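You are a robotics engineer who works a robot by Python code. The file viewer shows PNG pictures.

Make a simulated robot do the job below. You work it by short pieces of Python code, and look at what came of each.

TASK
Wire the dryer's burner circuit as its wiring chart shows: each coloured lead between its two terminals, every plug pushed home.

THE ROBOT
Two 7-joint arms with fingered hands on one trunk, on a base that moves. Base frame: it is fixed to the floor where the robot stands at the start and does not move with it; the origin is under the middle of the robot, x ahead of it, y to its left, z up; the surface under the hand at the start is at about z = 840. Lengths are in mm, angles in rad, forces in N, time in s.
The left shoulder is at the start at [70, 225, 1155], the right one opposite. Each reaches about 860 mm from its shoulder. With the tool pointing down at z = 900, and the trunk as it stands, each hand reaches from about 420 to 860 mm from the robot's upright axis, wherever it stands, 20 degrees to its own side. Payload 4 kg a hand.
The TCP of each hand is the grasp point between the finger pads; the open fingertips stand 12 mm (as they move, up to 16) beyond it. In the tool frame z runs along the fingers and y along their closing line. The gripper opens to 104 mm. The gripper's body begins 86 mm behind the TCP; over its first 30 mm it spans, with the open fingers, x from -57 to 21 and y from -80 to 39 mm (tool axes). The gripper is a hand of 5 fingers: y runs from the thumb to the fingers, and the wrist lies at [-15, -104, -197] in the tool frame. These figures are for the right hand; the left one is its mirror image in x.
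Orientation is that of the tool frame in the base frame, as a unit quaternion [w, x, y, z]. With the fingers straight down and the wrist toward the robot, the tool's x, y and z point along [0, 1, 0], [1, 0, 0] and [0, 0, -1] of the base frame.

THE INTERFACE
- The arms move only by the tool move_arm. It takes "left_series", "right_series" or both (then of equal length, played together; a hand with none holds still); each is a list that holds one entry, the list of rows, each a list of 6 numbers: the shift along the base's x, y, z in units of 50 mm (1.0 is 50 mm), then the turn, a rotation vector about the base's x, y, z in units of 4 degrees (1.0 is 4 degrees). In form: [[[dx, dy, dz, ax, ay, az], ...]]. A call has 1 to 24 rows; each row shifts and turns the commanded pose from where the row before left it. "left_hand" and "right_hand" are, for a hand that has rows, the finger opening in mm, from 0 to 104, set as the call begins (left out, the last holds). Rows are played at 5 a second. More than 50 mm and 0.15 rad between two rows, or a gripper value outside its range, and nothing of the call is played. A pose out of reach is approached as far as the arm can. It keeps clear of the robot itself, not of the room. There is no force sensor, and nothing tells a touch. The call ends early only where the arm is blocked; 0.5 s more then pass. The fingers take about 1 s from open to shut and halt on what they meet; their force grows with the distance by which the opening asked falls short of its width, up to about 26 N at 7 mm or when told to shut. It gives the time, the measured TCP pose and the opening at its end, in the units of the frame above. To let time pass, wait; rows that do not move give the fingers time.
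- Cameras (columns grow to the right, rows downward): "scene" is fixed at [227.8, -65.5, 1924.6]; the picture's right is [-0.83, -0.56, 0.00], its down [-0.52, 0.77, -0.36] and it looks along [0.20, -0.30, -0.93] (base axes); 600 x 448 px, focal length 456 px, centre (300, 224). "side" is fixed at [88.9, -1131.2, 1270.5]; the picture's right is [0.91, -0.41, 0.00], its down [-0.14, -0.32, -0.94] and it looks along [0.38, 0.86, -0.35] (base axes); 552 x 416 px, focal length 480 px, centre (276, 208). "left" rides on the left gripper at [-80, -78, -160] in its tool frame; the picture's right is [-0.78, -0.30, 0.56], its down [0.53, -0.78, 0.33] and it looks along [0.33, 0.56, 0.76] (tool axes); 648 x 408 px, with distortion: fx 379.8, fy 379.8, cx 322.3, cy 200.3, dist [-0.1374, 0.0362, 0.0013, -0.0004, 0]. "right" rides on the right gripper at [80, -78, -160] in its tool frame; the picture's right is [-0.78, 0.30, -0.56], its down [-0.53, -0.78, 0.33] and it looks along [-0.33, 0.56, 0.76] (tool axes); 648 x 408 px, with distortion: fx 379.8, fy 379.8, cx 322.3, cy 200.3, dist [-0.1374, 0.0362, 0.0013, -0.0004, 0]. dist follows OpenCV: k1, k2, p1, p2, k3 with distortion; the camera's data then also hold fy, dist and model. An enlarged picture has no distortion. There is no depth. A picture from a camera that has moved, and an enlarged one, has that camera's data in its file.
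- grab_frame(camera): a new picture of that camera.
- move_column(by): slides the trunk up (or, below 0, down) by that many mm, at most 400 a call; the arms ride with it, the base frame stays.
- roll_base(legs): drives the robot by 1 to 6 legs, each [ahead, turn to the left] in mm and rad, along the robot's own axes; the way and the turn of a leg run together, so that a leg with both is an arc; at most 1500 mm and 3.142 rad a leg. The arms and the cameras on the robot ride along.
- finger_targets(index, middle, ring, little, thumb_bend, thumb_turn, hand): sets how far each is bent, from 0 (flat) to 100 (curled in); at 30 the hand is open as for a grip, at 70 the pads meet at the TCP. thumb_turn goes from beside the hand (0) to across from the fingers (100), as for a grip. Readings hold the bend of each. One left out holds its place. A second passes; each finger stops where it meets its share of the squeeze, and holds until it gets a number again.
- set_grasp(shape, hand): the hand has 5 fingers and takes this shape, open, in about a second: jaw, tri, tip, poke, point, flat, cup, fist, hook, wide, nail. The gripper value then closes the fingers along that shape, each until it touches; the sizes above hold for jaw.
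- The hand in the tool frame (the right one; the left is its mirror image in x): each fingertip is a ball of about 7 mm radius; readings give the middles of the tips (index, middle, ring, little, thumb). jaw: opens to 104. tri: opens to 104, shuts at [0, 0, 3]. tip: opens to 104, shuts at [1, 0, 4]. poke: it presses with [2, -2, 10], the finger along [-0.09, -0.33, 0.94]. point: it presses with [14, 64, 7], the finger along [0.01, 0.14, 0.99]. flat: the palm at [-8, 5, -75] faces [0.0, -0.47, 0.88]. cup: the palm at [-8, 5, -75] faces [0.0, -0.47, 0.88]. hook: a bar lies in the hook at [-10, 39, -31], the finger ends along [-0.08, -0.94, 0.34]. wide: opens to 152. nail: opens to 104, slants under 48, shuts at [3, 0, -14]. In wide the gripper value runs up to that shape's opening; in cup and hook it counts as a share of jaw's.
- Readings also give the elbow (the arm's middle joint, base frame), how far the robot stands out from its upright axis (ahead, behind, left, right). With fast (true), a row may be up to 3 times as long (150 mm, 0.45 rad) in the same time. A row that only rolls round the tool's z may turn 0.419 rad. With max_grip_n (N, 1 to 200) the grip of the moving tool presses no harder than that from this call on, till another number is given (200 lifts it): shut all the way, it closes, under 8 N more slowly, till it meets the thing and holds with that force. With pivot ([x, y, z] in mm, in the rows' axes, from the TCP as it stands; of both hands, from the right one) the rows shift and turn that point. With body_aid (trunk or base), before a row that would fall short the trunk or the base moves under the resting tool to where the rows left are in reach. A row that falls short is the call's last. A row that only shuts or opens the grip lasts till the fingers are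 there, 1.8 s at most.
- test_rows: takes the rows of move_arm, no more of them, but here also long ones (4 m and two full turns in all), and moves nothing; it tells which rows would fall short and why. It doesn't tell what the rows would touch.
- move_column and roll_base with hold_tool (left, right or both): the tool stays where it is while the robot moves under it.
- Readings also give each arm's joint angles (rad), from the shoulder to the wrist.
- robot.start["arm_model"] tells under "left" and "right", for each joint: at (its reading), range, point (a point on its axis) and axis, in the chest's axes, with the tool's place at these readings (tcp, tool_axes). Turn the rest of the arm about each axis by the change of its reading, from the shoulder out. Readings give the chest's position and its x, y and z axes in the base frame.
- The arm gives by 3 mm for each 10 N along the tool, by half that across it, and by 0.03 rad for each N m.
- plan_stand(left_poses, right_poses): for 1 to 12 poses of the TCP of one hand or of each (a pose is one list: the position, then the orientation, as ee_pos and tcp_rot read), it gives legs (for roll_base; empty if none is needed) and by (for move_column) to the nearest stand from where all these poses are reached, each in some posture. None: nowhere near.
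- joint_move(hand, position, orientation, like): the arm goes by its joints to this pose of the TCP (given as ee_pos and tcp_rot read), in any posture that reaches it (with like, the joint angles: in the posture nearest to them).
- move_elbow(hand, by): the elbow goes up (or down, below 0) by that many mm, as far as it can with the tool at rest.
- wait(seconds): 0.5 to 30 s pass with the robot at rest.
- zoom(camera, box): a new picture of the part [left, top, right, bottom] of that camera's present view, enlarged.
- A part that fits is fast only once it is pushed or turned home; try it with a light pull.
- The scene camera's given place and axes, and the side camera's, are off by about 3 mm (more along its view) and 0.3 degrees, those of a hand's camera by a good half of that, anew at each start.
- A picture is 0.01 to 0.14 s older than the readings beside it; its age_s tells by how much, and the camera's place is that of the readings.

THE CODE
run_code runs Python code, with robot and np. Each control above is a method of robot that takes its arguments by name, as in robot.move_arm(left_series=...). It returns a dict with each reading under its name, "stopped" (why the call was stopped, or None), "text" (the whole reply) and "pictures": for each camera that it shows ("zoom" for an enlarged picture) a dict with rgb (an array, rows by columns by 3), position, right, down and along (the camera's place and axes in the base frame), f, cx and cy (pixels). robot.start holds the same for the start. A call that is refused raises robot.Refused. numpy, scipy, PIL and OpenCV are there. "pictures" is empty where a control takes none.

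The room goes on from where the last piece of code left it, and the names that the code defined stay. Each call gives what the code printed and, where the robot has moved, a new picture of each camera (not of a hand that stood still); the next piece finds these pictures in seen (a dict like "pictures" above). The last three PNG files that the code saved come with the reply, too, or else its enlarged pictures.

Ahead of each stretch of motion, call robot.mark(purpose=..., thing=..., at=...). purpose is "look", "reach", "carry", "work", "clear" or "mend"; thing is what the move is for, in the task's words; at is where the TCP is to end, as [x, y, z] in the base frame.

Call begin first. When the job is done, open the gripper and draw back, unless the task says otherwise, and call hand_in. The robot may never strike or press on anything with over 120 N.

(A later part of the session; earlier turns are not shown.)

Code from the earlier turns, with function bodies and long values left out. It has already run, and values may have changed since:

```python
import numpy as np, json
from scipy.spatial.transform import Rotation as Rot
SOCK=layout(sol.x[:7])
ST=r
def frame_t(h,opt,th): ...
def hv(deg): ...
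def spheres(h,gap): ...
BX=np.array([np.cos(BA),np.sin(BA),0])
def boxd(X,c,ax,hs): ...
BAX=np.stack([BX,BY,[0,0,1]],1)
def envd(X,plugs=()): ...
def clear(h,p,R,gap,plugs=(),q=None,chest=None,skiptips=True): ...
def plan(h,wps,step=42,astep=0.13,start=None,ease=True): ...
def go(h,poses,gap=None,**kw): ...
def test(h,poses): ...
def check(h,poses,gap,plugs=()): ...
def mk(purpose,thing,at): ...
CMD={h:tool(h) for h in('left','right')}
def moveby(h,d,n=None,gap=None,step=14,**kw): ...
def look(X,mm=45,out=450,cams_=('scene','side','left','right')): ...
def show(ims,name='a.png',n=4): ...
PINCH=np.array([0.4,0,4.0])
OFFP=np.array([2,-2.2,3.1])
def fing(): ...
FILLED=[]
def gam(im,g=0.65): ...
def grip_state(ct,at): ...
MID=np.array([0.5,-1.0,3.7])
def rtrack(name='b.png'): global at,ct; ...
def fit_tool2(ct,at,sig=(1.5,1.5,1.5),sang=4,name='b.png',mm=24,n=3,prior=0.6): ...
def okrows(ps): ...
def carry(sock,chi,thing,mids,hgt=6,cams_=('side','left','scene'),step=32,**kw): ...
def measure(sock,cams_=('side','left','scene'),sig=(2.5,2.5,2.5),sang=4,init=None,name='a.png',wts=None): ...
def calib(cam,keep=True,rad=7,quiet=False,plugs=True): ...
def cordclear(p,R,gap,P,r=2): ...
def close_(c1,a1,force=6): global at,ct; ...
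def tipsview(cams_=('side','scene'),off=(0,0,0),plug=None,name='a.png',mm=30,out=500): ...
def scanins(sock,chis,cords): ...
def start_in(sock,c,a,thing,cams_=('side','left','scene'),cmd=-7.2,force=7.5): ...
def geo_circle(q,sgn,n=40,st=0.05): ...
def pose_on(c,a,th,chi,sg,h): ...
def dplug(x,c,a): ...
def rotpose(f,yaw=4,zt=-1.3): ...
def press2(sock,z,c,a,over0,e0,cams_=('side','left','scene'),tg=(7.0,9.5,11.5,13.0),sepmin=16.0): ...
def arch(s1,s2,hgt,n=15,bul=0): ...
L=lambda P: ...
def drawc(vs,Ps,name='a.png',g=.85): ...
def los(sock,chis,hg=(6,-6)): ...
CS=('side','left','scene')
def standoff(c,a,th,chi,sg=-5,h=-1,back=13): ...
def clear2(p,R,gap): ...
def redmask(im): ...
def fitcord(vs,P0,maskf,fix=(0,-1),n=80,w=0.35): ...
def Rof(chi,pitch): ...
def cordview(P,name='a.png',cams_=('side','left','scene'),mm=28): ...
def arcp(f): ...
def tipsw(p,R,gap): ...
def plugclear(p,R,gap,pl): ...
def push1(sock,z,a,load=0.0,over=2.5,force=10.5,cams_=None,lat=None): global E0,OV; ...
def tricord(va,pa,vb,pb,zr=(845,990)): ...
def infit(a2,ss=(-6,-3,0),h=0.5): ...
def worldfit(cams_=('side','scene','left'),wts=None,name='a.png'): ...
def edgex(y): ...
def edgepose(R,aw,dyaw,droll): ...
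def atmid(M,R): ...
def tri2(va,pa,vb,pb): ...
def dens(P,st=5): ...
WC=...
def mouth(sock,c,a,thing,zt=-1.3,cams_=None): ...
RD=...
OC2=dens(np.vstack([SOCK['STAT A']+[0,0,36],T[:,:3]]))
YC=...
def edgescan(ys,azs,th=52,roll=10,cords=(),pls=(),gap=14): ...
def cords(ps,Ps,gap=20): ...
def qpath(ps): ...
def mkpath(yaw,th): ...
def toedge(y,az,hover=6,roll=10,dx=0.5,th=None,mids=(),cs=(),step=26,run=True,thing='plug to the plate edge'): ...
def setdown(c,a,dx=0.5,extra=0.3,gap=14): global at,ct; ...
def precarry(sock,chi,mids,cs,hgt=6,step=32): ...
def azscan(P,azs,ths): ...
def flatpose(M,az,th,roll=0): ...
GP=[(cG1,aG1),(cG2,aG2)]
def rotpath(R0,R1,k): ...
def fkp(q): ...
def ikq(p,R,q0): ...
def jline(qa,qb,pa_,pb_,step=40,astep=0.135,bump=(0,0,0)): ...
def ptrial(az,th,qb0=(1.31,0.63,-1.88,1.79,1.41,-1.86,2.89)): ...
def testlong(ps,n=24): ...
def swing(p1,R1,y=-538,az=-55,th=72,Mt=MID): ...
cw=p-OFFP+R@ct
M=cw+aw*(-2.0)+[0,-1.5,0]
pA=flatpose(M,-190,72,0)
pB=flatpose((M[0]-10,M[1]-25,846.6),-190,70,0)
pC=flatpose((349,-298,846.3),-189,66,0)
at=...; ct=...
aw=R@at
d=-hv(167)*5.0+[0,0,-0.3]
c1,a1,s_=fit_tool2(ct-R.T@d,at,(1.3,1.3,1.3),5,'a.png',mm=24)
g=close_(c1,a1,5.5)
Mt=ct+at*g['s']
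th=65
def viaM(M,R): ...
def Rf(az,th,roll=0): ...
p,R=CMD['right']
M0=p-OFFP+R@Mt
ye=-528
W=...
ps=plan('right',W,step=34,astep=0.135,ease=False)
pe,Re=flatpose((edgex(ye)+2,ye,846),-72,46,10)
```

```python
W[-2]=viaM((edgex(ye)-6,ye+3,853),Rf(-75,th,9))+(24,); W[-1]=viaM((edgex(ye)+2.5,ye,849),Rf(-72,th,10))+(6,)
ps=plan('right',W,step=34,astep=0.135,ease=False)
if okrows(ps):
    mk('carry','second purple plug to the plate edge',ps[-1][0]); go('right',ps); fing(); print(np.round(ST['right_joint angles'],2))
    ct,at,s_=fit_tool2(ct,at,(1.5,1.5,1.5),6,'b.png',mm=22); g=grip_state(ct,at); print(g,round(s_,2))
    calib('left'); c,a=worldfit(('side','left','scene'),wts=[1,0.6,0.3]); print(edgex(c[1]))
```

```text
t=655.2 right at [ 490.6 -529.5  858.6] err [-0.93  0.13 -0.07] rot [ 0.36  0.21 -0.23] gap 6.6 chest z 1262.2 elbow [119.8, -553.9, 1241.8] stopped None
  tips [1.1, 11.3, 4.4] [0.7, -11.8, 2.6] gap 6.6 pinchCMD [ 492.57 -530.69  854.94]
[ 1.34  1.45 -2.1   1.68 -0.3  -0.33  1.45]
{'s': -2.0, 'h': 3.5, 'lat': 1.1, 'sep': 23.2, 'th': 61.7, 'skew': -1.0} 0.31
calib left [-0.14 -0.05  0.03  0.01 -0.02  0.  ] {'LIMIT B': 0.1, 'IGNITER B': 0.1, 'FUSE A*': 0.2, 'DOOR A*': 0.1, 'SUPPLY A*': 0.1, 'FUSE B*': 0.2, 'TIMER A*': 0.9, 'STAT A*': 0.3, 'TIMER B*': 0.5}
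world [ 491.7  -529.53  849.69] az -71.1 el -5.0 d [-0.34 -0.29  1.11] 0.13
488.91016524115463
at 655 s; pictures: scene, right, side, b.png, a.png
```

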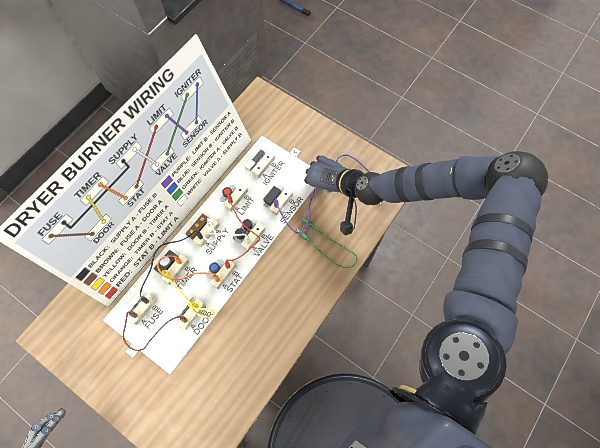

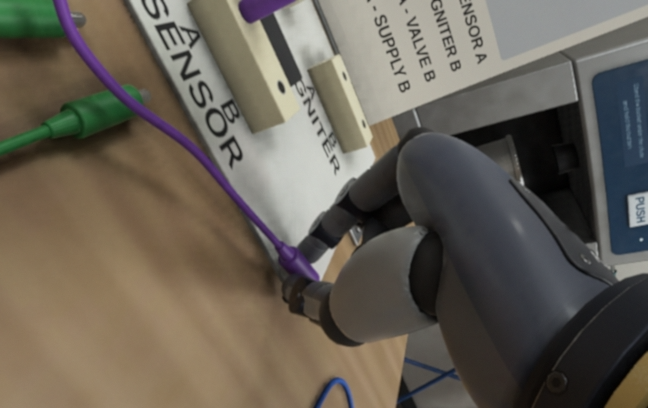

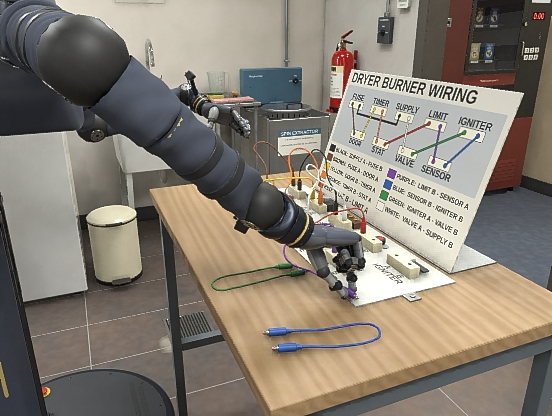

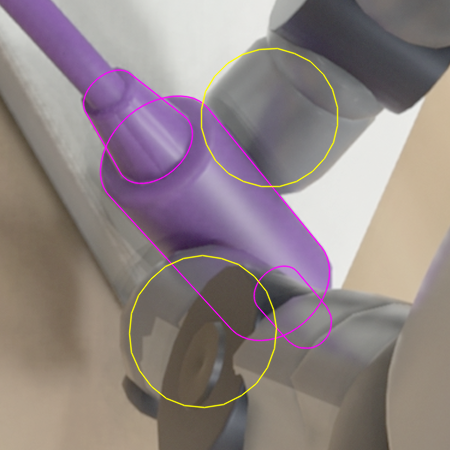

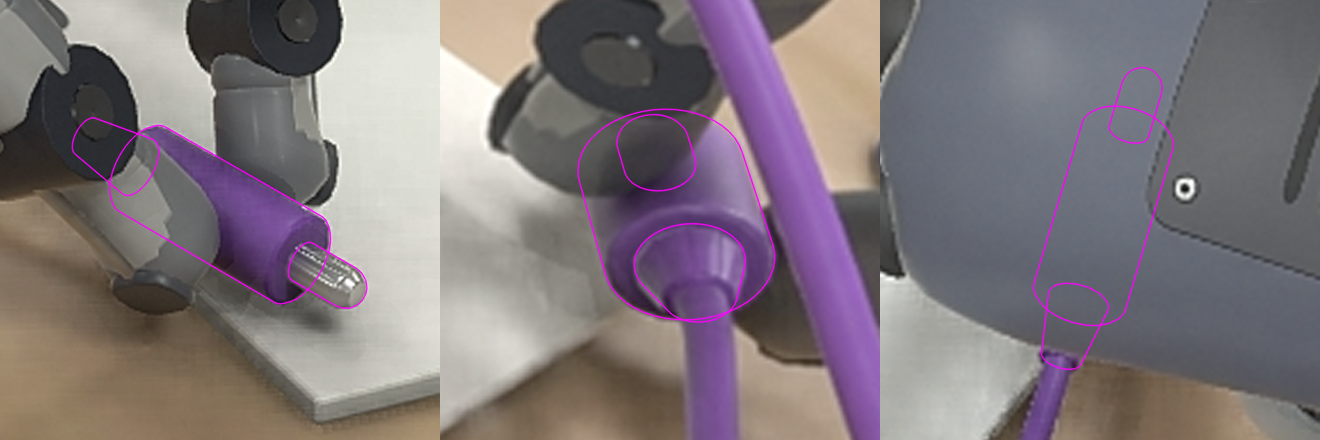

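```python
moveby('right',[1.3,0,-2.4],2); moveby('right',[0,0,0],1,gap=14.5); fing()
ct,at,s_=fit_tool2(ct,at,(1.5,1.5,1.5),6,'b.png',mm=24); g=grip_state(ct,at); print(g,round(s_,2))
c,a=worldfit(('side','left'),wts=[1,0.7])
```

```text
t=656.0 right at [ 492.1 -529.5  856. ] err [-0.73  0.13 -0.27] rot [ 0.22  0.16 -0.41] gap 6.2 chest z 1262.3 elbow [122.7, -550.2, 1237.4] stopped None
t=657.3 right at [ 492.  -529.3  855.6] err [-0.83  0.33 -0.67] rot [ 0.22  0.16 -0.41] gap 11.8 chest z 1262.2 elbow [122.7, -550.2, 1237.4] stopped None
  tips [-0.1, 14.0, 5.8] [0.6, -15.6, 3.6] gap 11.8 pinchCMD [ 493.87 -530.69  852.54]
{'s': -0.2, 'h': 2.6, 'lat': 2.1, 'sep': 29.7, 'th': 67.1, 'skew': -1.0} 0.34
world [ 492.4  -528.7   846.97] az -72.3 el -0.1 d [-1.28  0.06  0.57] 0.24
at 657 s; pictures: scene, right, side, b.png, a.png
```

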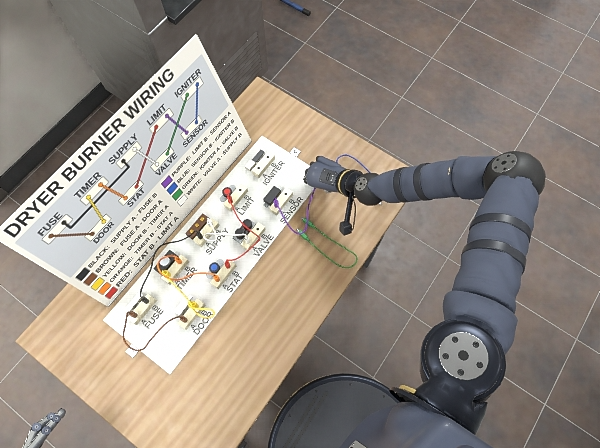

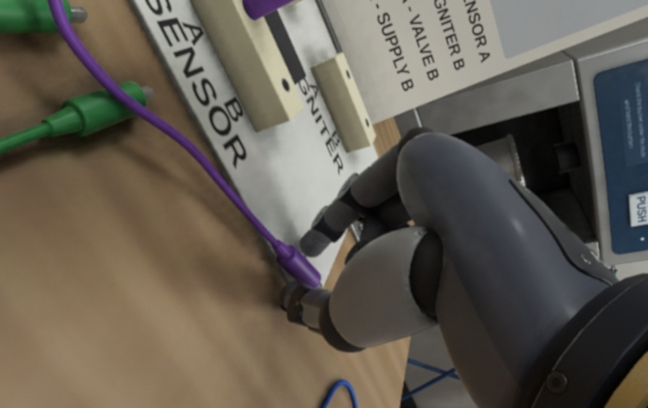

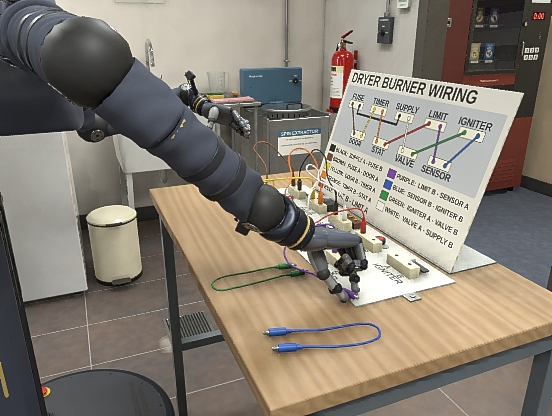

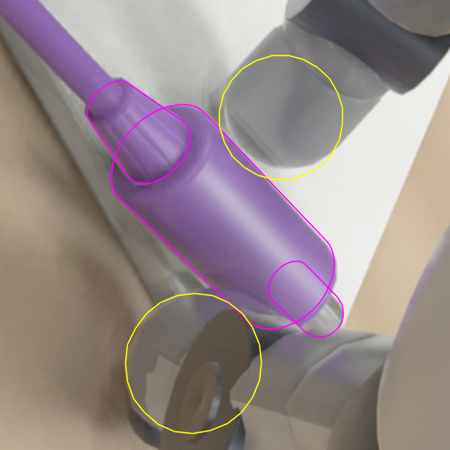

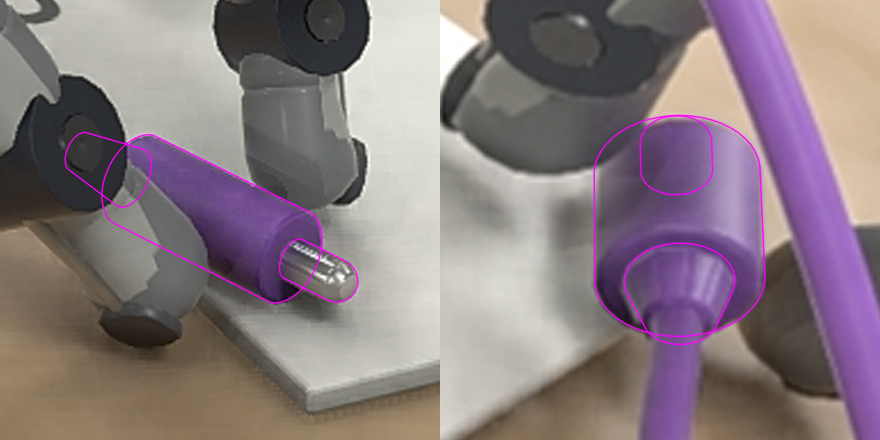

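```python
vS=look(np.array([485,-440,880.]),110,800,('scene',))[0]; vL=look(np.array([485,-440,880.]),90,800,('left',))[0]; vD=look(np.array([485,-440,880.]),100,800,('side',))[0]
show([gam(vS['rgb'],.8),gam(vL['rgb'],.8)],'a.png'); show([gam(vD['rgb'],.8)],'b.png'); cE,aE=c,a
```

```text
at 657 s; pictures: a.png, b.png
```

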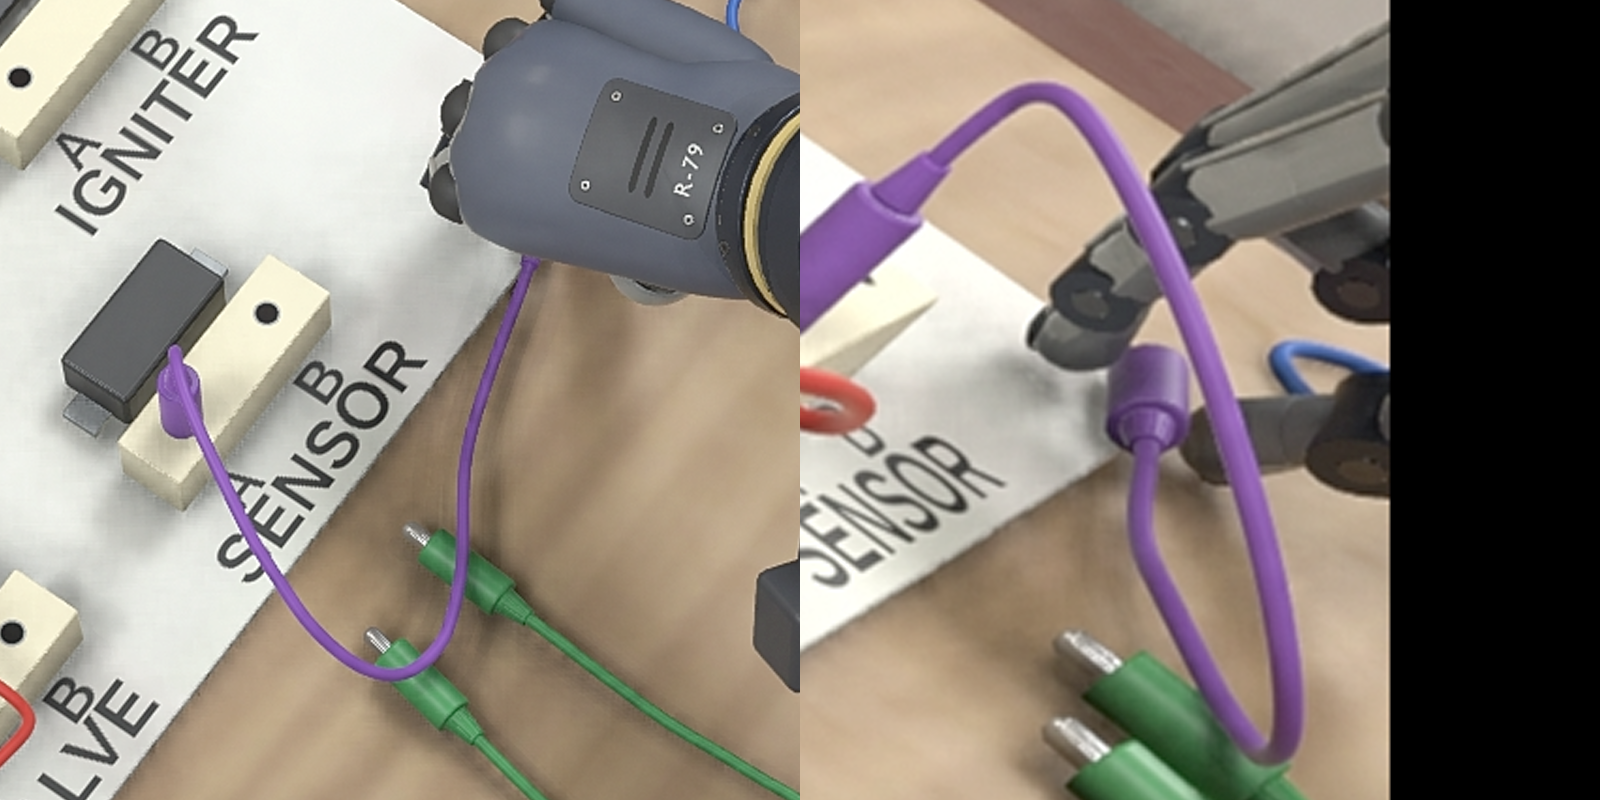

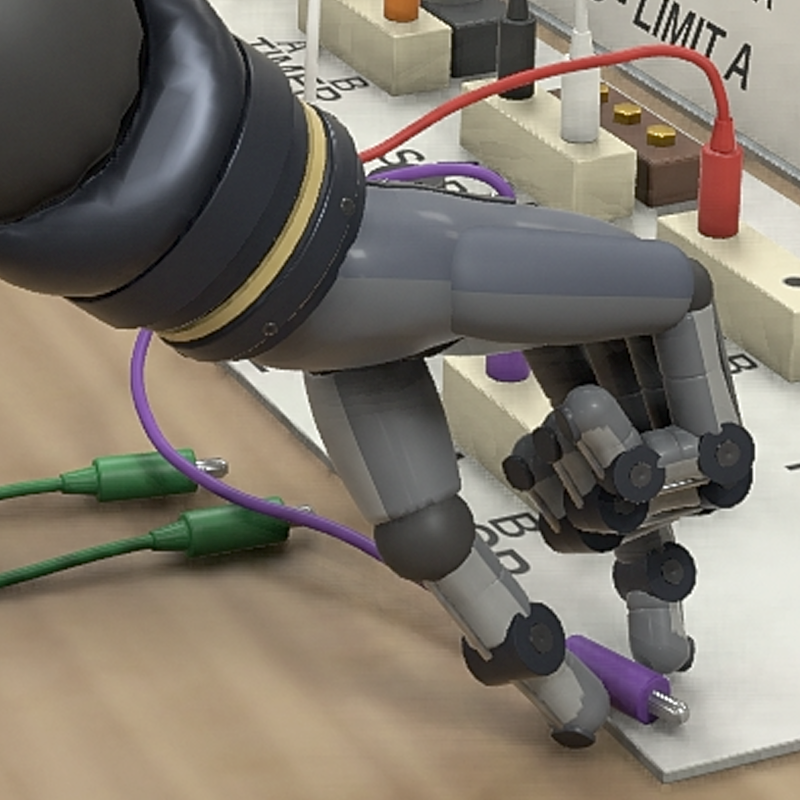

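```python
pa=[(176,355),(195,420),(230,500),(275,580),(330,645),(390,675),(440,650),(460,570),(466,470),(490,380),(520,285)]
pb=[(140,155),(195,105),(250,92),(300,135),(355,220),(410,350),(455,500),(485,650),(490,735),(462,752),(420,705),(375,615),(342,535),(345,450)]
T=tricord(vS,pa,vL,pb,zr=(843,935)); print(T.round(0).tolist())
PC=dens(np.vstack([SOCK['SENSOR A']+[0,0,36],T[:,:3]]))
p,R=CMD['right']; cw=p+R@ct; aw=R@at
Rn=Rf(-72,45,11.5); dw=np.cross(Rn[:,1],aw); dw*=np.sign(dw@Rn[:,2])/np.linalg.norm(dw)
pn=cw+aw*(-5.3)+dw*0.3-Rn@MID; print(pn-OFFP+Rn@MID,clear('right',pn-OFFP,Rn,14,FILLED),cordclear(pn-OFFP,Rn,14,PC[:-6]),cordclear(pn-OFFP,Rn,14,RD))
```

```text
[[536.0, -408.0, 904.0, 0.0], [517.0, -391.0, 918.0, 1.0], [498.0, -379.0, 912.0, 1.0], [481.0, -375.0, 887.0, 1.0], [462.0, -372.0, 874.0, 1.0], [444.0, -374.0, 873.0, 1.0], [439.0, -392.0, 858.0, 8.0], [449.0, -417.0, 851.0, 0.0], [465.0, -444.0, 850.0, 1.0], [476.0, -472.0, 846.0, 1.0], [485.0, -501.0, 847.0, 1.0]]
[ 492.22 -523.67  845.94] {'table': (8.0, 4), 'chart': (186.2, 2), 'blocks': (11.4, 2), 'plugs': (47.8, 15)} (36.1, 5) (135.6, 15)
at 657 s; pictures: none, as the robot has not moved
```

```python
mk('reach','second purple plug, deeper pinch',pn)
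ps=plan('right',[(pn+[0,0,2.0],Rn)],step=4,astep=0.09,ease=False)+[(pn,Rn)]
if okrows(ps):
    go('right',ps); fing()
    c1,a1,s_=fit_tool2(Rn.T@(cw-pn),Rn.T@aw,(1.3,1.3,1.3),3,'b.png',mm=24); g=grip_state(c1,a1); print('astride',g,round(s_,2),c1+a1*g['s'])
    vs=look(cE,26,650,('side','left')); show([gam(q['rgb'],.6) for q in vs],'a.png')
```

```text
t=658.8 right at [ 493.1 -523.6  853.1] err [-0.79 -0.    0.95] rot [ 0.12  0.2  -0.3 ] gap 12.0 chest z 1262.3 elbow [153.6, -540.5, 1216.1] stopped None
  tips [-0.1, 13.9, 5.5] [-1.2, -15.1, 3.4] gap 12.0 pinchCMD [ 495.26 -525.83  849.1 ]
astride {'s': -2.0, 'h': 0.2, 'lat': 0.6, 'sep': 29.1, 'th': 45.0, 'skew': -1.7} 0.31 [-0.48  0.02  4.64]
at 659 s; pictures: scene, right, side, b.png, a.png
```

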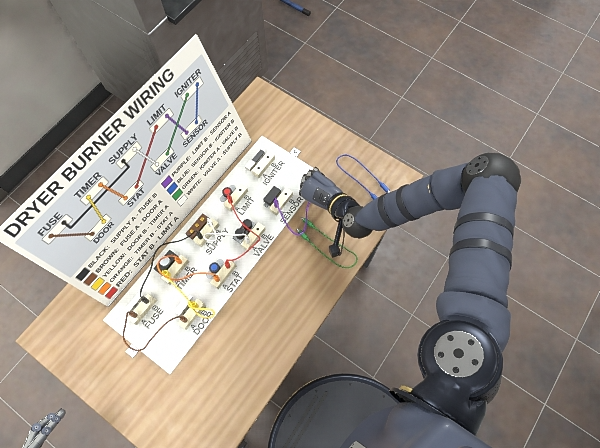

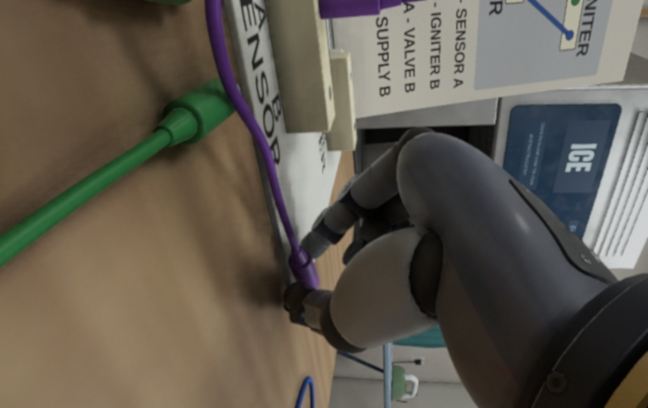

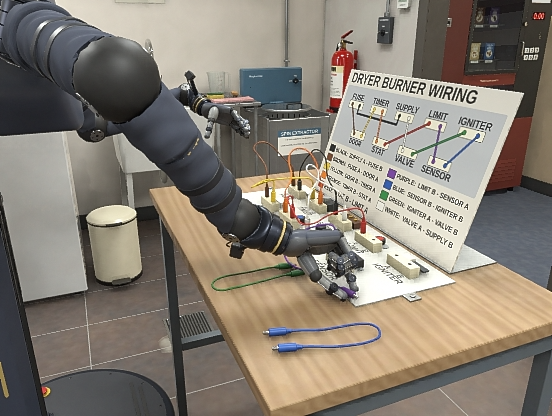

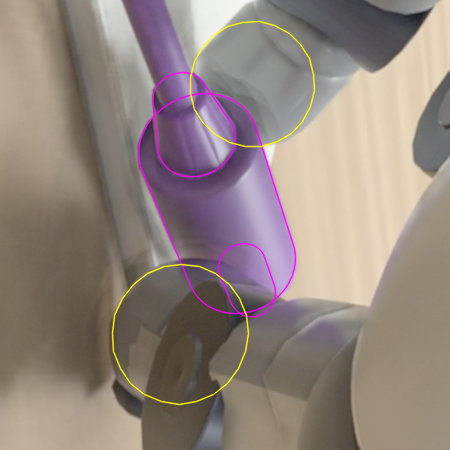

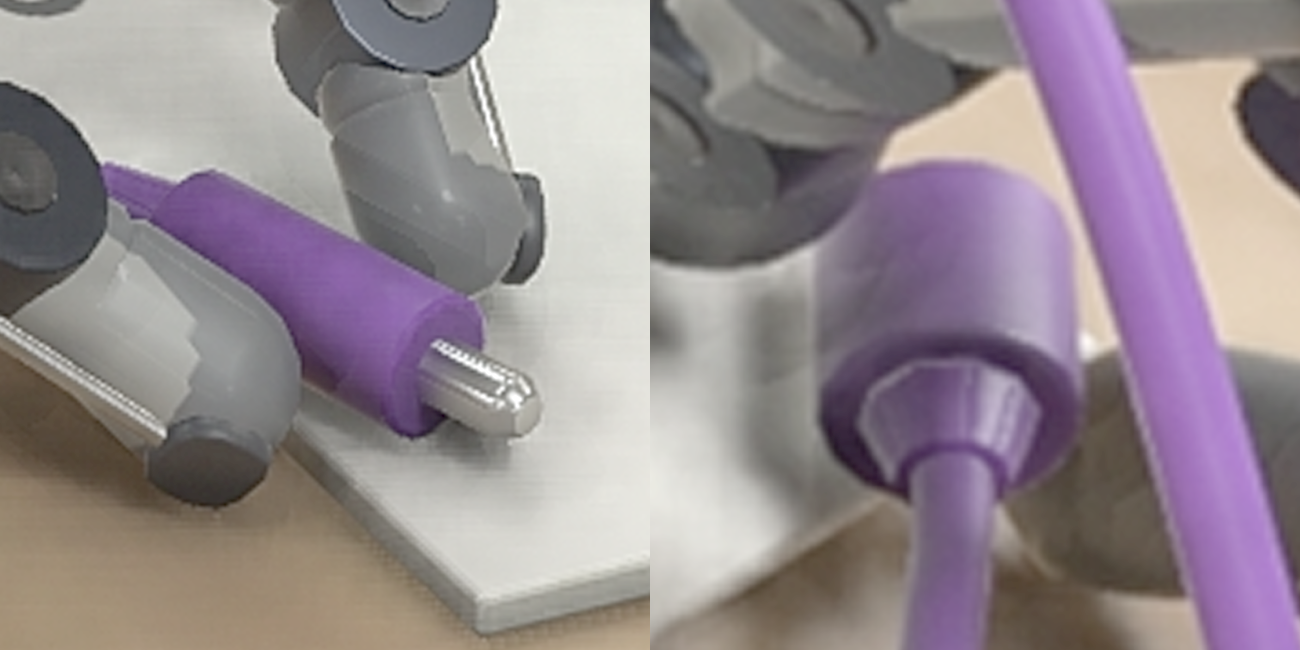

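```python
d=-hv(-72)*3.2+[0,0,-0.6]; moveby('right',d,2)
c1,a1,s_=fit_tool2(c1-Rn.T@d,a1,(1.2,1.2,1.2),3,'a.png',mm=24); print(grip_state(c1,a1),round(s_,2))
g=close_(c1,a1,6); print(ST['right_bend'],ct+at*g['s'])
vs=look(cE,26,650,('side','left')); show([gam(q['rgb'],.6) for q in vs],'a.png')
```

```text
t=659.7 right at [ 493.5 -523.   853.8] err [ 0.6  -2.44  2.25] rot [-0.18  0.16 -0.35] gap 14.6 chest z 1262.3 elbow [157.8, -540.3, 1218.1] stopped None
{'s': -4.9, 'h': 1.1, 'lat': 1.1, 'sep': 29.8, 'th': 45.4, 'skew': -2.2} 0.31
t=661.0 right at [ 493.4 -520.6  852. ] err [ 0.5  -0.04  0.45] rot [ 0.22  0.17 -0.19] gap 9.2 chest z 1262.3 elbow [157.8, -540.3, 1218.1] stopped None
  tips [0.9, 10.7, 4.1] [-2.3, -11.1, 2.4] gap 9.2 pinchCMD [ 494.28 -522.78  848.5 ]
closed {'s': -3.5, 'h': 0.6, 'lat': 1.7, 'sep': 22.1, 'th': 46.6, 'skew': -0.7} 0.28
[66.0, 97.0, 99.0, 100.0, 67.0, 100.0] [-0.09  1.62  3.88]
at 661 s; pictures: scene, side, b.png, a.png
```

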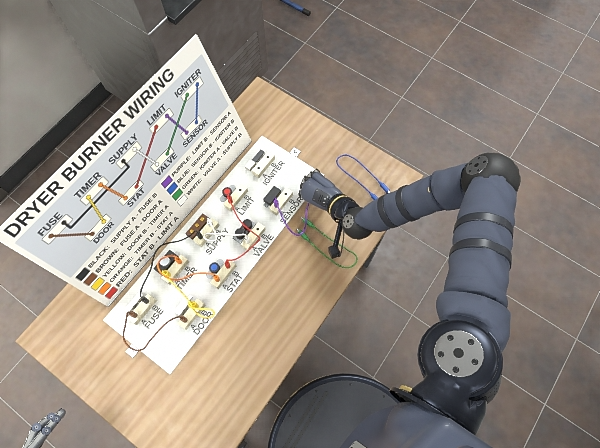

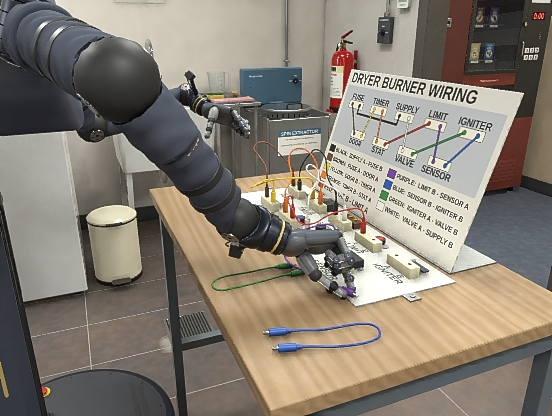

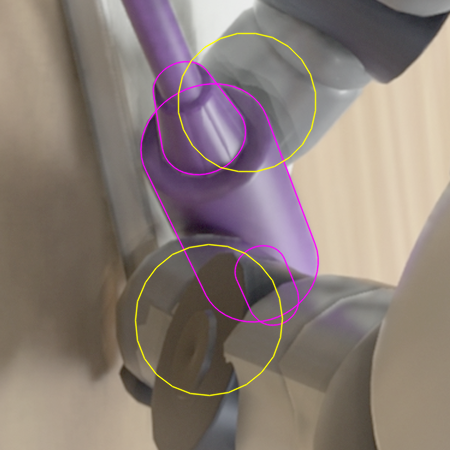

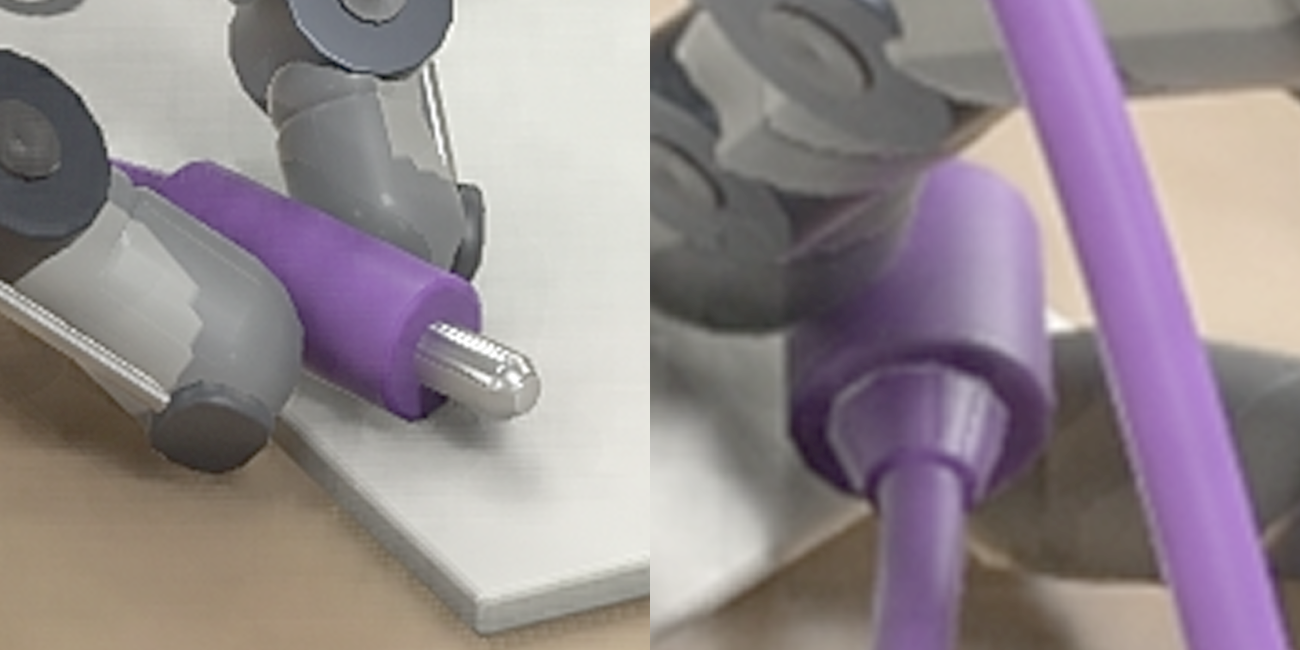

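```python
INH=(ct,at); TH=g['th']; p0,R0=CMD['right']; P0=p0+R0@PINCH; sock='LIMIT B'
scanins(sock,(70,80,90,100),(RD,)); los(sock,(80,90,100))
mids=[(P0+[0,0,14],0.03),(np.array([520,-510,905.]),0.35),(np.array([585,-465,940.]),0.8),(np.array([628,-410,925.]),0.98)]
ps=precarry(sock,88,mids,(RD,WC,PC[:12]),step=28); print(test('right',ps[:24])[:160]); print(qpath(ps)[::4].round(2))
```

```text
70 0.98 blk (1.8, 14) plg (24.4, 3) chart (53.3, 1) [(28.0, 3)]
80 0.88 blk (-0.7, 14) plg (27.7, 3) chart (49.8, 2) [(31.3, 3)]
90 0.59 blk (-0.2, 14) plg (27.7, 0) chart (45.2, 8) [(31.8, 0)]
100 None blk (2.8, 14) plg (25.0, 0) chart (38.2, 14) [(29.1, 0)]
80 [[8, -3], [19, 9], [-3, -2]] 0.9
90 [[10, -1], [20, 10], [0, -1]] 0.61
100 [[13, 4], [20, 10], [2, 1]] None
(18, 0.46, {'table': (23.8, 4, 0), 'chart': (51.0, 8, 17), 'blocks': (20.9, 14, 17), 'plugs': (29.7, 0, 17)}) [(31.0, 17), (108.4, 17), (50.6, 0)]
[ 0.78  0.85 -0.79  0.78  2.17 -0.91 -0.4 ]
pin {'table': 21.7, 'chart': 82.4, 'blocks': 6.0, 'plugs': 34.0} [50, 124, 77]
every row is in reach
right fingertips at the last pose, as now bent (base frame): [[650.0, -392.0, 899.0], [634.0, -439.0, 931.0], [630.0, -457.0, 924.0], [628
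[[ 1.14  1.38 -2.    1.79 -0.43 -0.8   1.4 ]
 [ 1.2   1.48 -1.77  1.72  0.38 -0.32  0.95]
 [ 1.21  1.37 -1.65  1.42  2.08 -0.38 -0.35]
 [ 0.93  1.11 -1.19  1.02  2.41 -0.75 -0.45]
 [ 0.8   0.87 -0.85  0.79  2.22 -0.89 -0.41]]
at 661 s; pictures: scene, side
```

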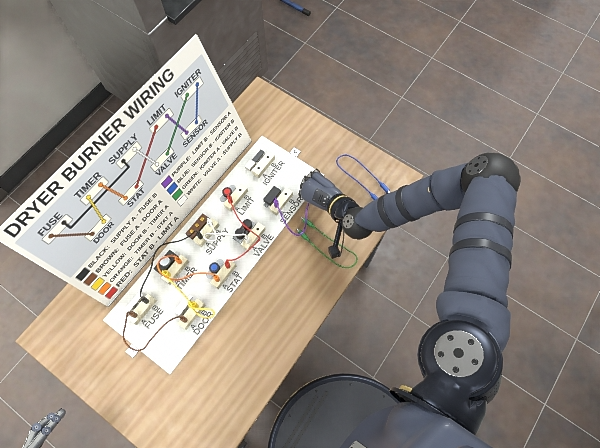

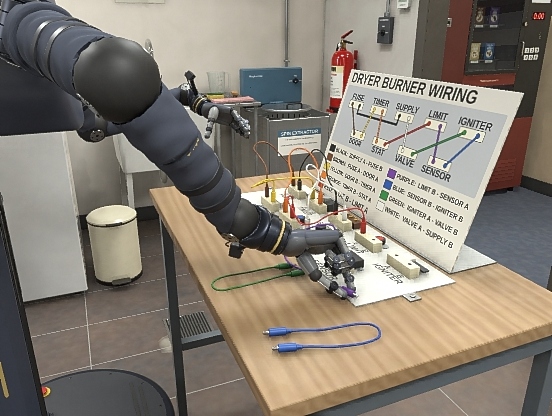

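```python
r_=carry(sock,88,'second purple plug to LIMIT B',mids,hgt=7,cams_=CS,step=28)
c,a=r_; print(np.round(ST['right_joint angles'],2))
ct,at,s_=fit_tool2(ct,at,(1.2,1.2,1.2),6,'b.png',mm=22); print(grip_state(ct,at),round(s_,2))
```

```text
at home {'table': (36.0, 14), 'chart': (46.3, 8), 'blocks': (5.6, 14), 'plugs': (31.0, 0)}
(18, 0.46, {'table': (23.8, 4, 0), 'chart': (51.3, 8, 17), 'blocks': (21.1, 2, 0), 'plugs': (29.8, 0, 17)})
t=665.3 right at [ 638.6 -394.5  903.9] err [-0.03  0.92  2.15] rot [0.19 0.22 0.03] gap 9.7 chest z 1263.3 elbow [248.5, -476.5, 1143.5] stopped None
  tips [1.2, 12.0, 5.3] [-1.0, -11.8, 3.1] gap 9.7 pinchCMD [ 638.77 -392.24  899.29]
calib left [ 0.28  0.26  0.04  0.   -0.   -0.03] {'LIMIT B': 0.0, 'IGNITER B': 0.0, 'FUSE A*': 0.2, 'DOOR A*': 0.1, 'SUPPLY A*': 0.2, 'FUSE B*': 0.4, 'TIMER A*': 0.9, 'STAT A*': 0.4, 'TIMER B*': 0.4}
tip-socket [ 1.5  -4.15 10.08] lean deg (tip toward x,y) [ 3.59 -8.18] score 0.24
[ 0.96  0.92 -1.26  0.77  2.6  -0.82 -0.54]
{'s': -2.5, 'h': 0.5, 'lat': 1.0, 'sep': 24.0, 'th': 55.6, 'skew': 3.0} 0.27
at 666 s; pictures: scene, right, side, a.png, b.png
```

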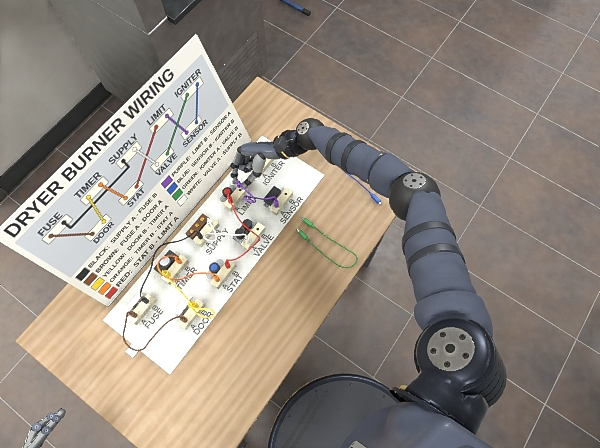

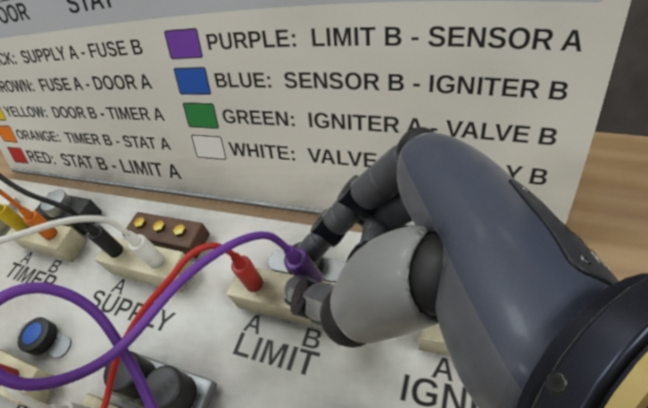

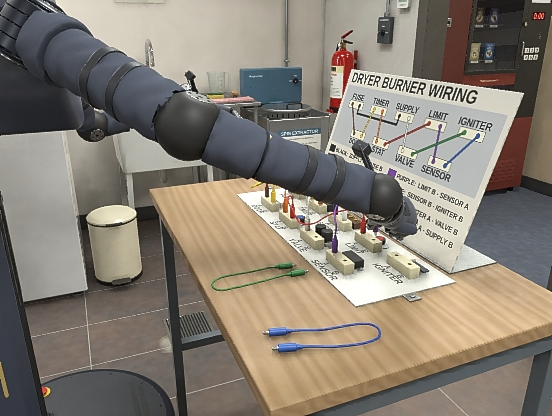

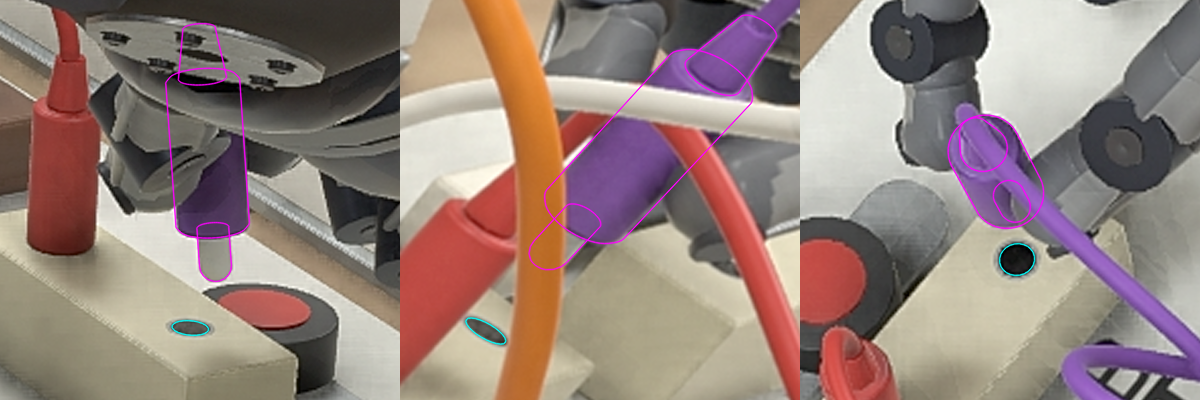

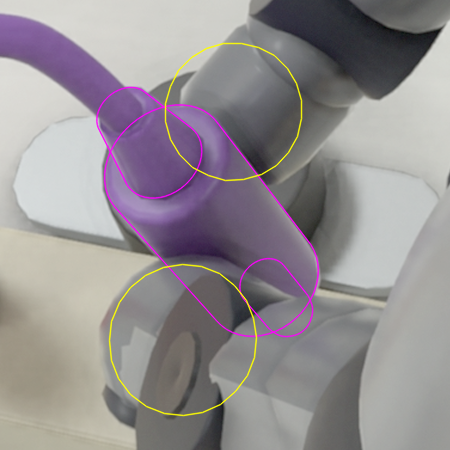

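```python
SKIP=[sock]
tip=c+a*22.3; p,R=CMD['right']
def lean_pose(c,a,keep,hgt):
    tip=c+a*22.3; p,R=CMD['right']; at_=np.array([0,a[1]*keep,-1.]); at_/=np.linalg.norm(at_)
    Q=Rot.from_rotvec(np.cross(a,at_)).as_matrix(); return SOCK[sock]+[0,0,hgt]+Q@(p-OFFP-tip)+OFFP,Q@R,at_
S=spheres('right',10)
for keep in (0,0.4,0.7,1):
    pn,Rn,_=lean_pose(c,a,keep,-5.5); X=pn-OFFP+[0,-3.6*keep,2]+S[:,:3]@Rn.T; d=envd(X,FILLED)['blocks']-S[:,3]; d[np.isin(S[:,4],(0,3))]=99; i=d.argmin(); print(keep,round(d[i],1),S[i],X[i].round(0))
v=look(SOCK['IGNITER A']+[15,-10,8],50,650,('side','left')); show([gam(q['rgb'],.7) for q in v],'a.png')
```

```text
0 -3.8 [-44.  28. -42.  10.  14.] [ 662. -453.  872.]
0.4 -1.0 [-44.  28. -42.  10.  14.] [ 662. -454.  876.]
0.7 1.4 [-44.  28. -42.  10.  14.] [ 662. -454.  878.]
1 3.9 [-44.  28. -42.  10.  14.] [ 662. -455.  881.]
at 666 s; pictures: a.png
```

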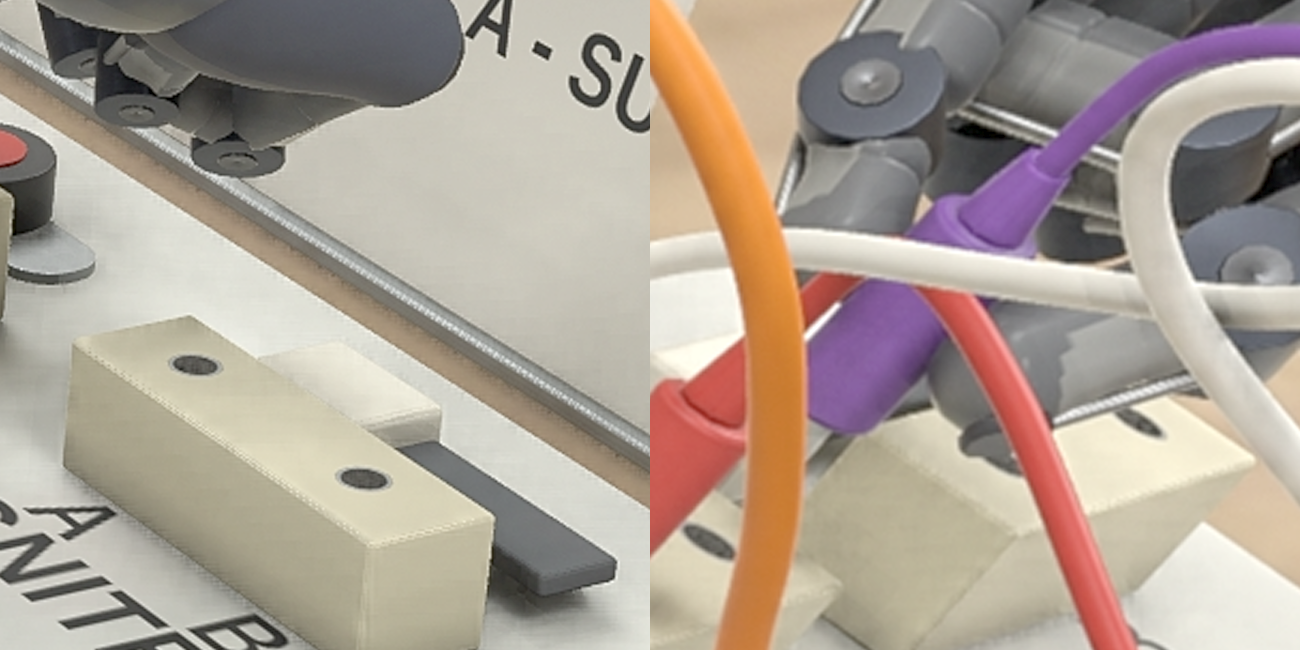

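```python
cI=(SOCK['IGNITER A']+SOCK['IGNITER B'])/2
def igclear(pn,Rn,gap=10):
    S=spheres('right',gap); X=pn-OFFP+S[:,:3]@Rn.T
    d=np.minimum(boxd(X,cI-[0,0,13],BAX,np.array([11,36,13])),boxd(X,cI+BX*27-[0,0,18],BAX,np.array([15,32,9])))-S[:,3]; i=d.argmin(); return round(d[i],1),S[i,4],X[i].round(0)
for keep in (0,0.3):
    for hg in (-5.5,-9.5): print(keep,hg,igclear(*lean_pose(c,a,keep,hg)[:2]))
pn,Rn,at_=lean_pose(c,a,0.25,2.2)
ps=plan('right',[(pn,Rn)],step=4,astep=0.05,ease=False)
if igclear(*lean_pose(c,a,0.25,-5.5)[:2])[0]>2 and okrows(ps):
    go('right',ps); fing()
    c,a=measure(sock,CS,init=(SOCK[sock]+[0,0,2.2]-at_*22.3,at_),sig=(1.5,1.5,1.5),sang=2.5,wts=[1,0.6,1])
```

```text
0 -5.5 (np.float64(-0.7), np.float64(13.0), array([ 651., -451.,  871.]))
0 -9.5 (np.float64(-4.2), np.float64(13.0), array([ 646., -450.,  868.]))
0.3 -5.5 (np.float64(1.7), np.float64(13.0), array([ 651., -450.,  874.]))
0.3 -9.5 (np.float64(-1.9), np.float64(13.0), array([ 651., -450.,  870.]))
at 666 s; pictures: none, as the robot has not moved
```

```python
pn,Rn,at_=lean_pose(c,a,0.5,2.2); print(igclear(*lean_pose(c,a,0.5,-5.5)[:2]))
ps=plan('right',[(pn,Rn)],step=4,astep=0.05,ease=False)
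if okrows(ps):
    go('right',ps); fing()
    c,a=measure(sock,CS,init=(SOCK[sock]+[0,0,2.2]-at_*22.3,at_),sig=(1.5,1.5,1.5),sang=2.5,wts=[1,0.6,1])
```

```text
(np.float64(3.4), np.float64(13.0), array([ 651., -450.,  875.]))
t=667.3 right at [ 638.  -393.   895.3] err [-0.73  0.1   1.23] rot [0.27 0.26 0.32] gap 9.7 chest z 1263.5 elbow [264.8, -457.5, 1133.1] stopped None
  tips [1.2, 12.0, 5.3] [-1.0, -11.8, 3.1] gap 9.7 pinchCMD [ 638.74 -389.75  891.84]
tip-socket [-0.35 -0.22  2.52] lean deg (tip toward x,y) [ 0.95 -4.99] score 0.18
at 669 s; pictures: scene, right, side, a.png
```

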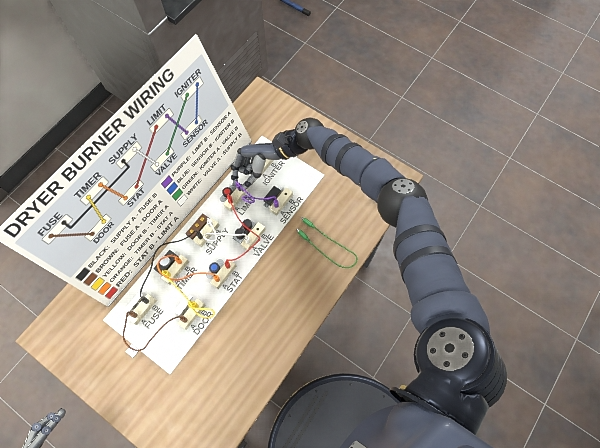

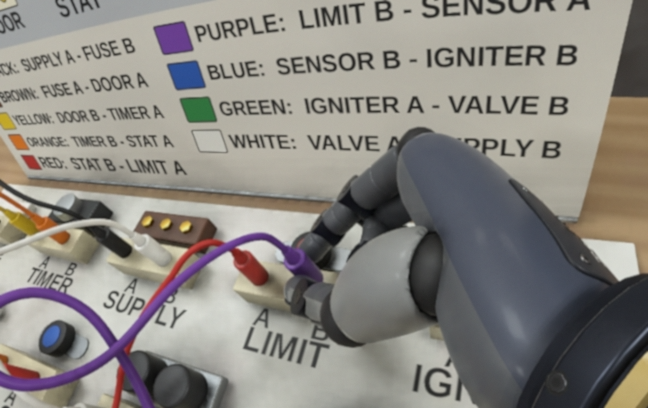

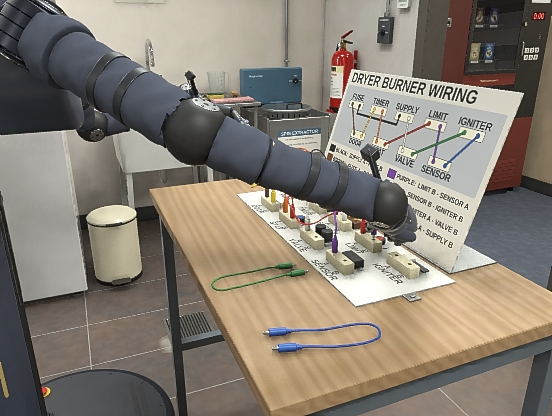

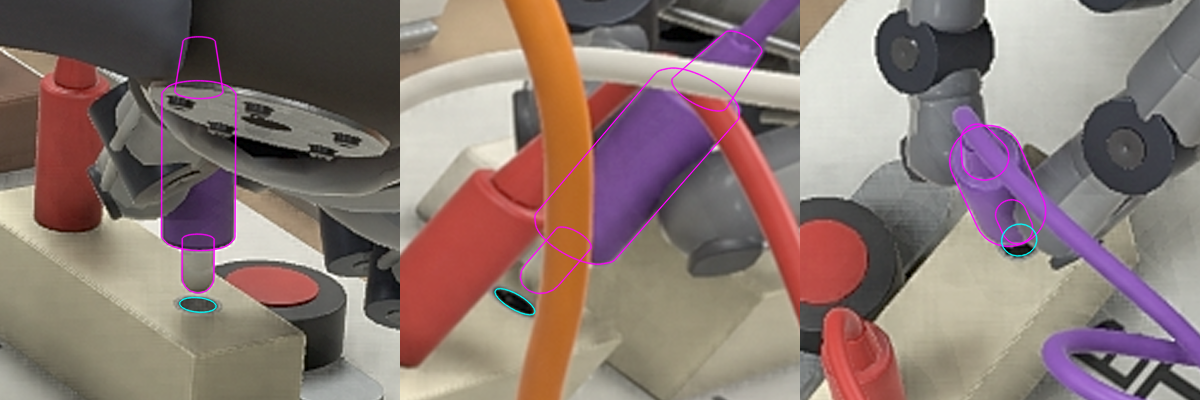

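```python
p,R=CMD['right']; mk('work','purple plug into LIMIT B',p+[0,-2,-12])
go('right',[(p+[0.3,0.3,-2.2],R),(p+[0.3,0.1,-4.2],R),(p+[0.3,-0.3,-5.6],R)]); fing()
calib('left'); c,a=measure(sock,CS,init=(SOCK[sock]+[0,0,-2.5]-a*22.3,a),sig=(0.6,0.6,1.5),sang=2.5,wts=[1,0.6,1]); rtrack(); print(grip_state(ct,at))
```

```text
t=670.2 right at [ 638.9 -393.5  888.9] err [-0.13 -0.1   0.43] rot [0.34 0.19 0.28] gap 9.8 chest z 1262.4 elbow [265.3, -452.3, 1123.1] stopped None
  tips [1.2, 12.0, 5.3] [-0.8, -12.1, 2.6] gap 9.8 pinchCMD [ 639.04 -390.05  886.24]
calib left [-0.13  0.12 -0.02 -0.03 -0.   -0.01] {'FUSE A*': 0.2, 'DOOR A*': 0.1, 'SUPPLY A*': 0.2, 'FUSE B*': 0.4, 'TIMER A*': 0.9, 'STAT A*': 0.3, 'TIMER B*': 0.5}
tip-socket [-0.14 -0.02 -1.61] lean deg (tip toward x,y) [ 0.23 -4.33] score 0.17
  in-hand shift [0.66 0.06 0.28] turn 1.6 th 57.1 score 0.3
{'s': -2.2, 'h': 1.2, 'lat': 1.3, 'sep': 24.3, 'th': 57.1, 'skew': 3.3}
at 670 s; pictures: scene, right, side, a.png, b.png
```

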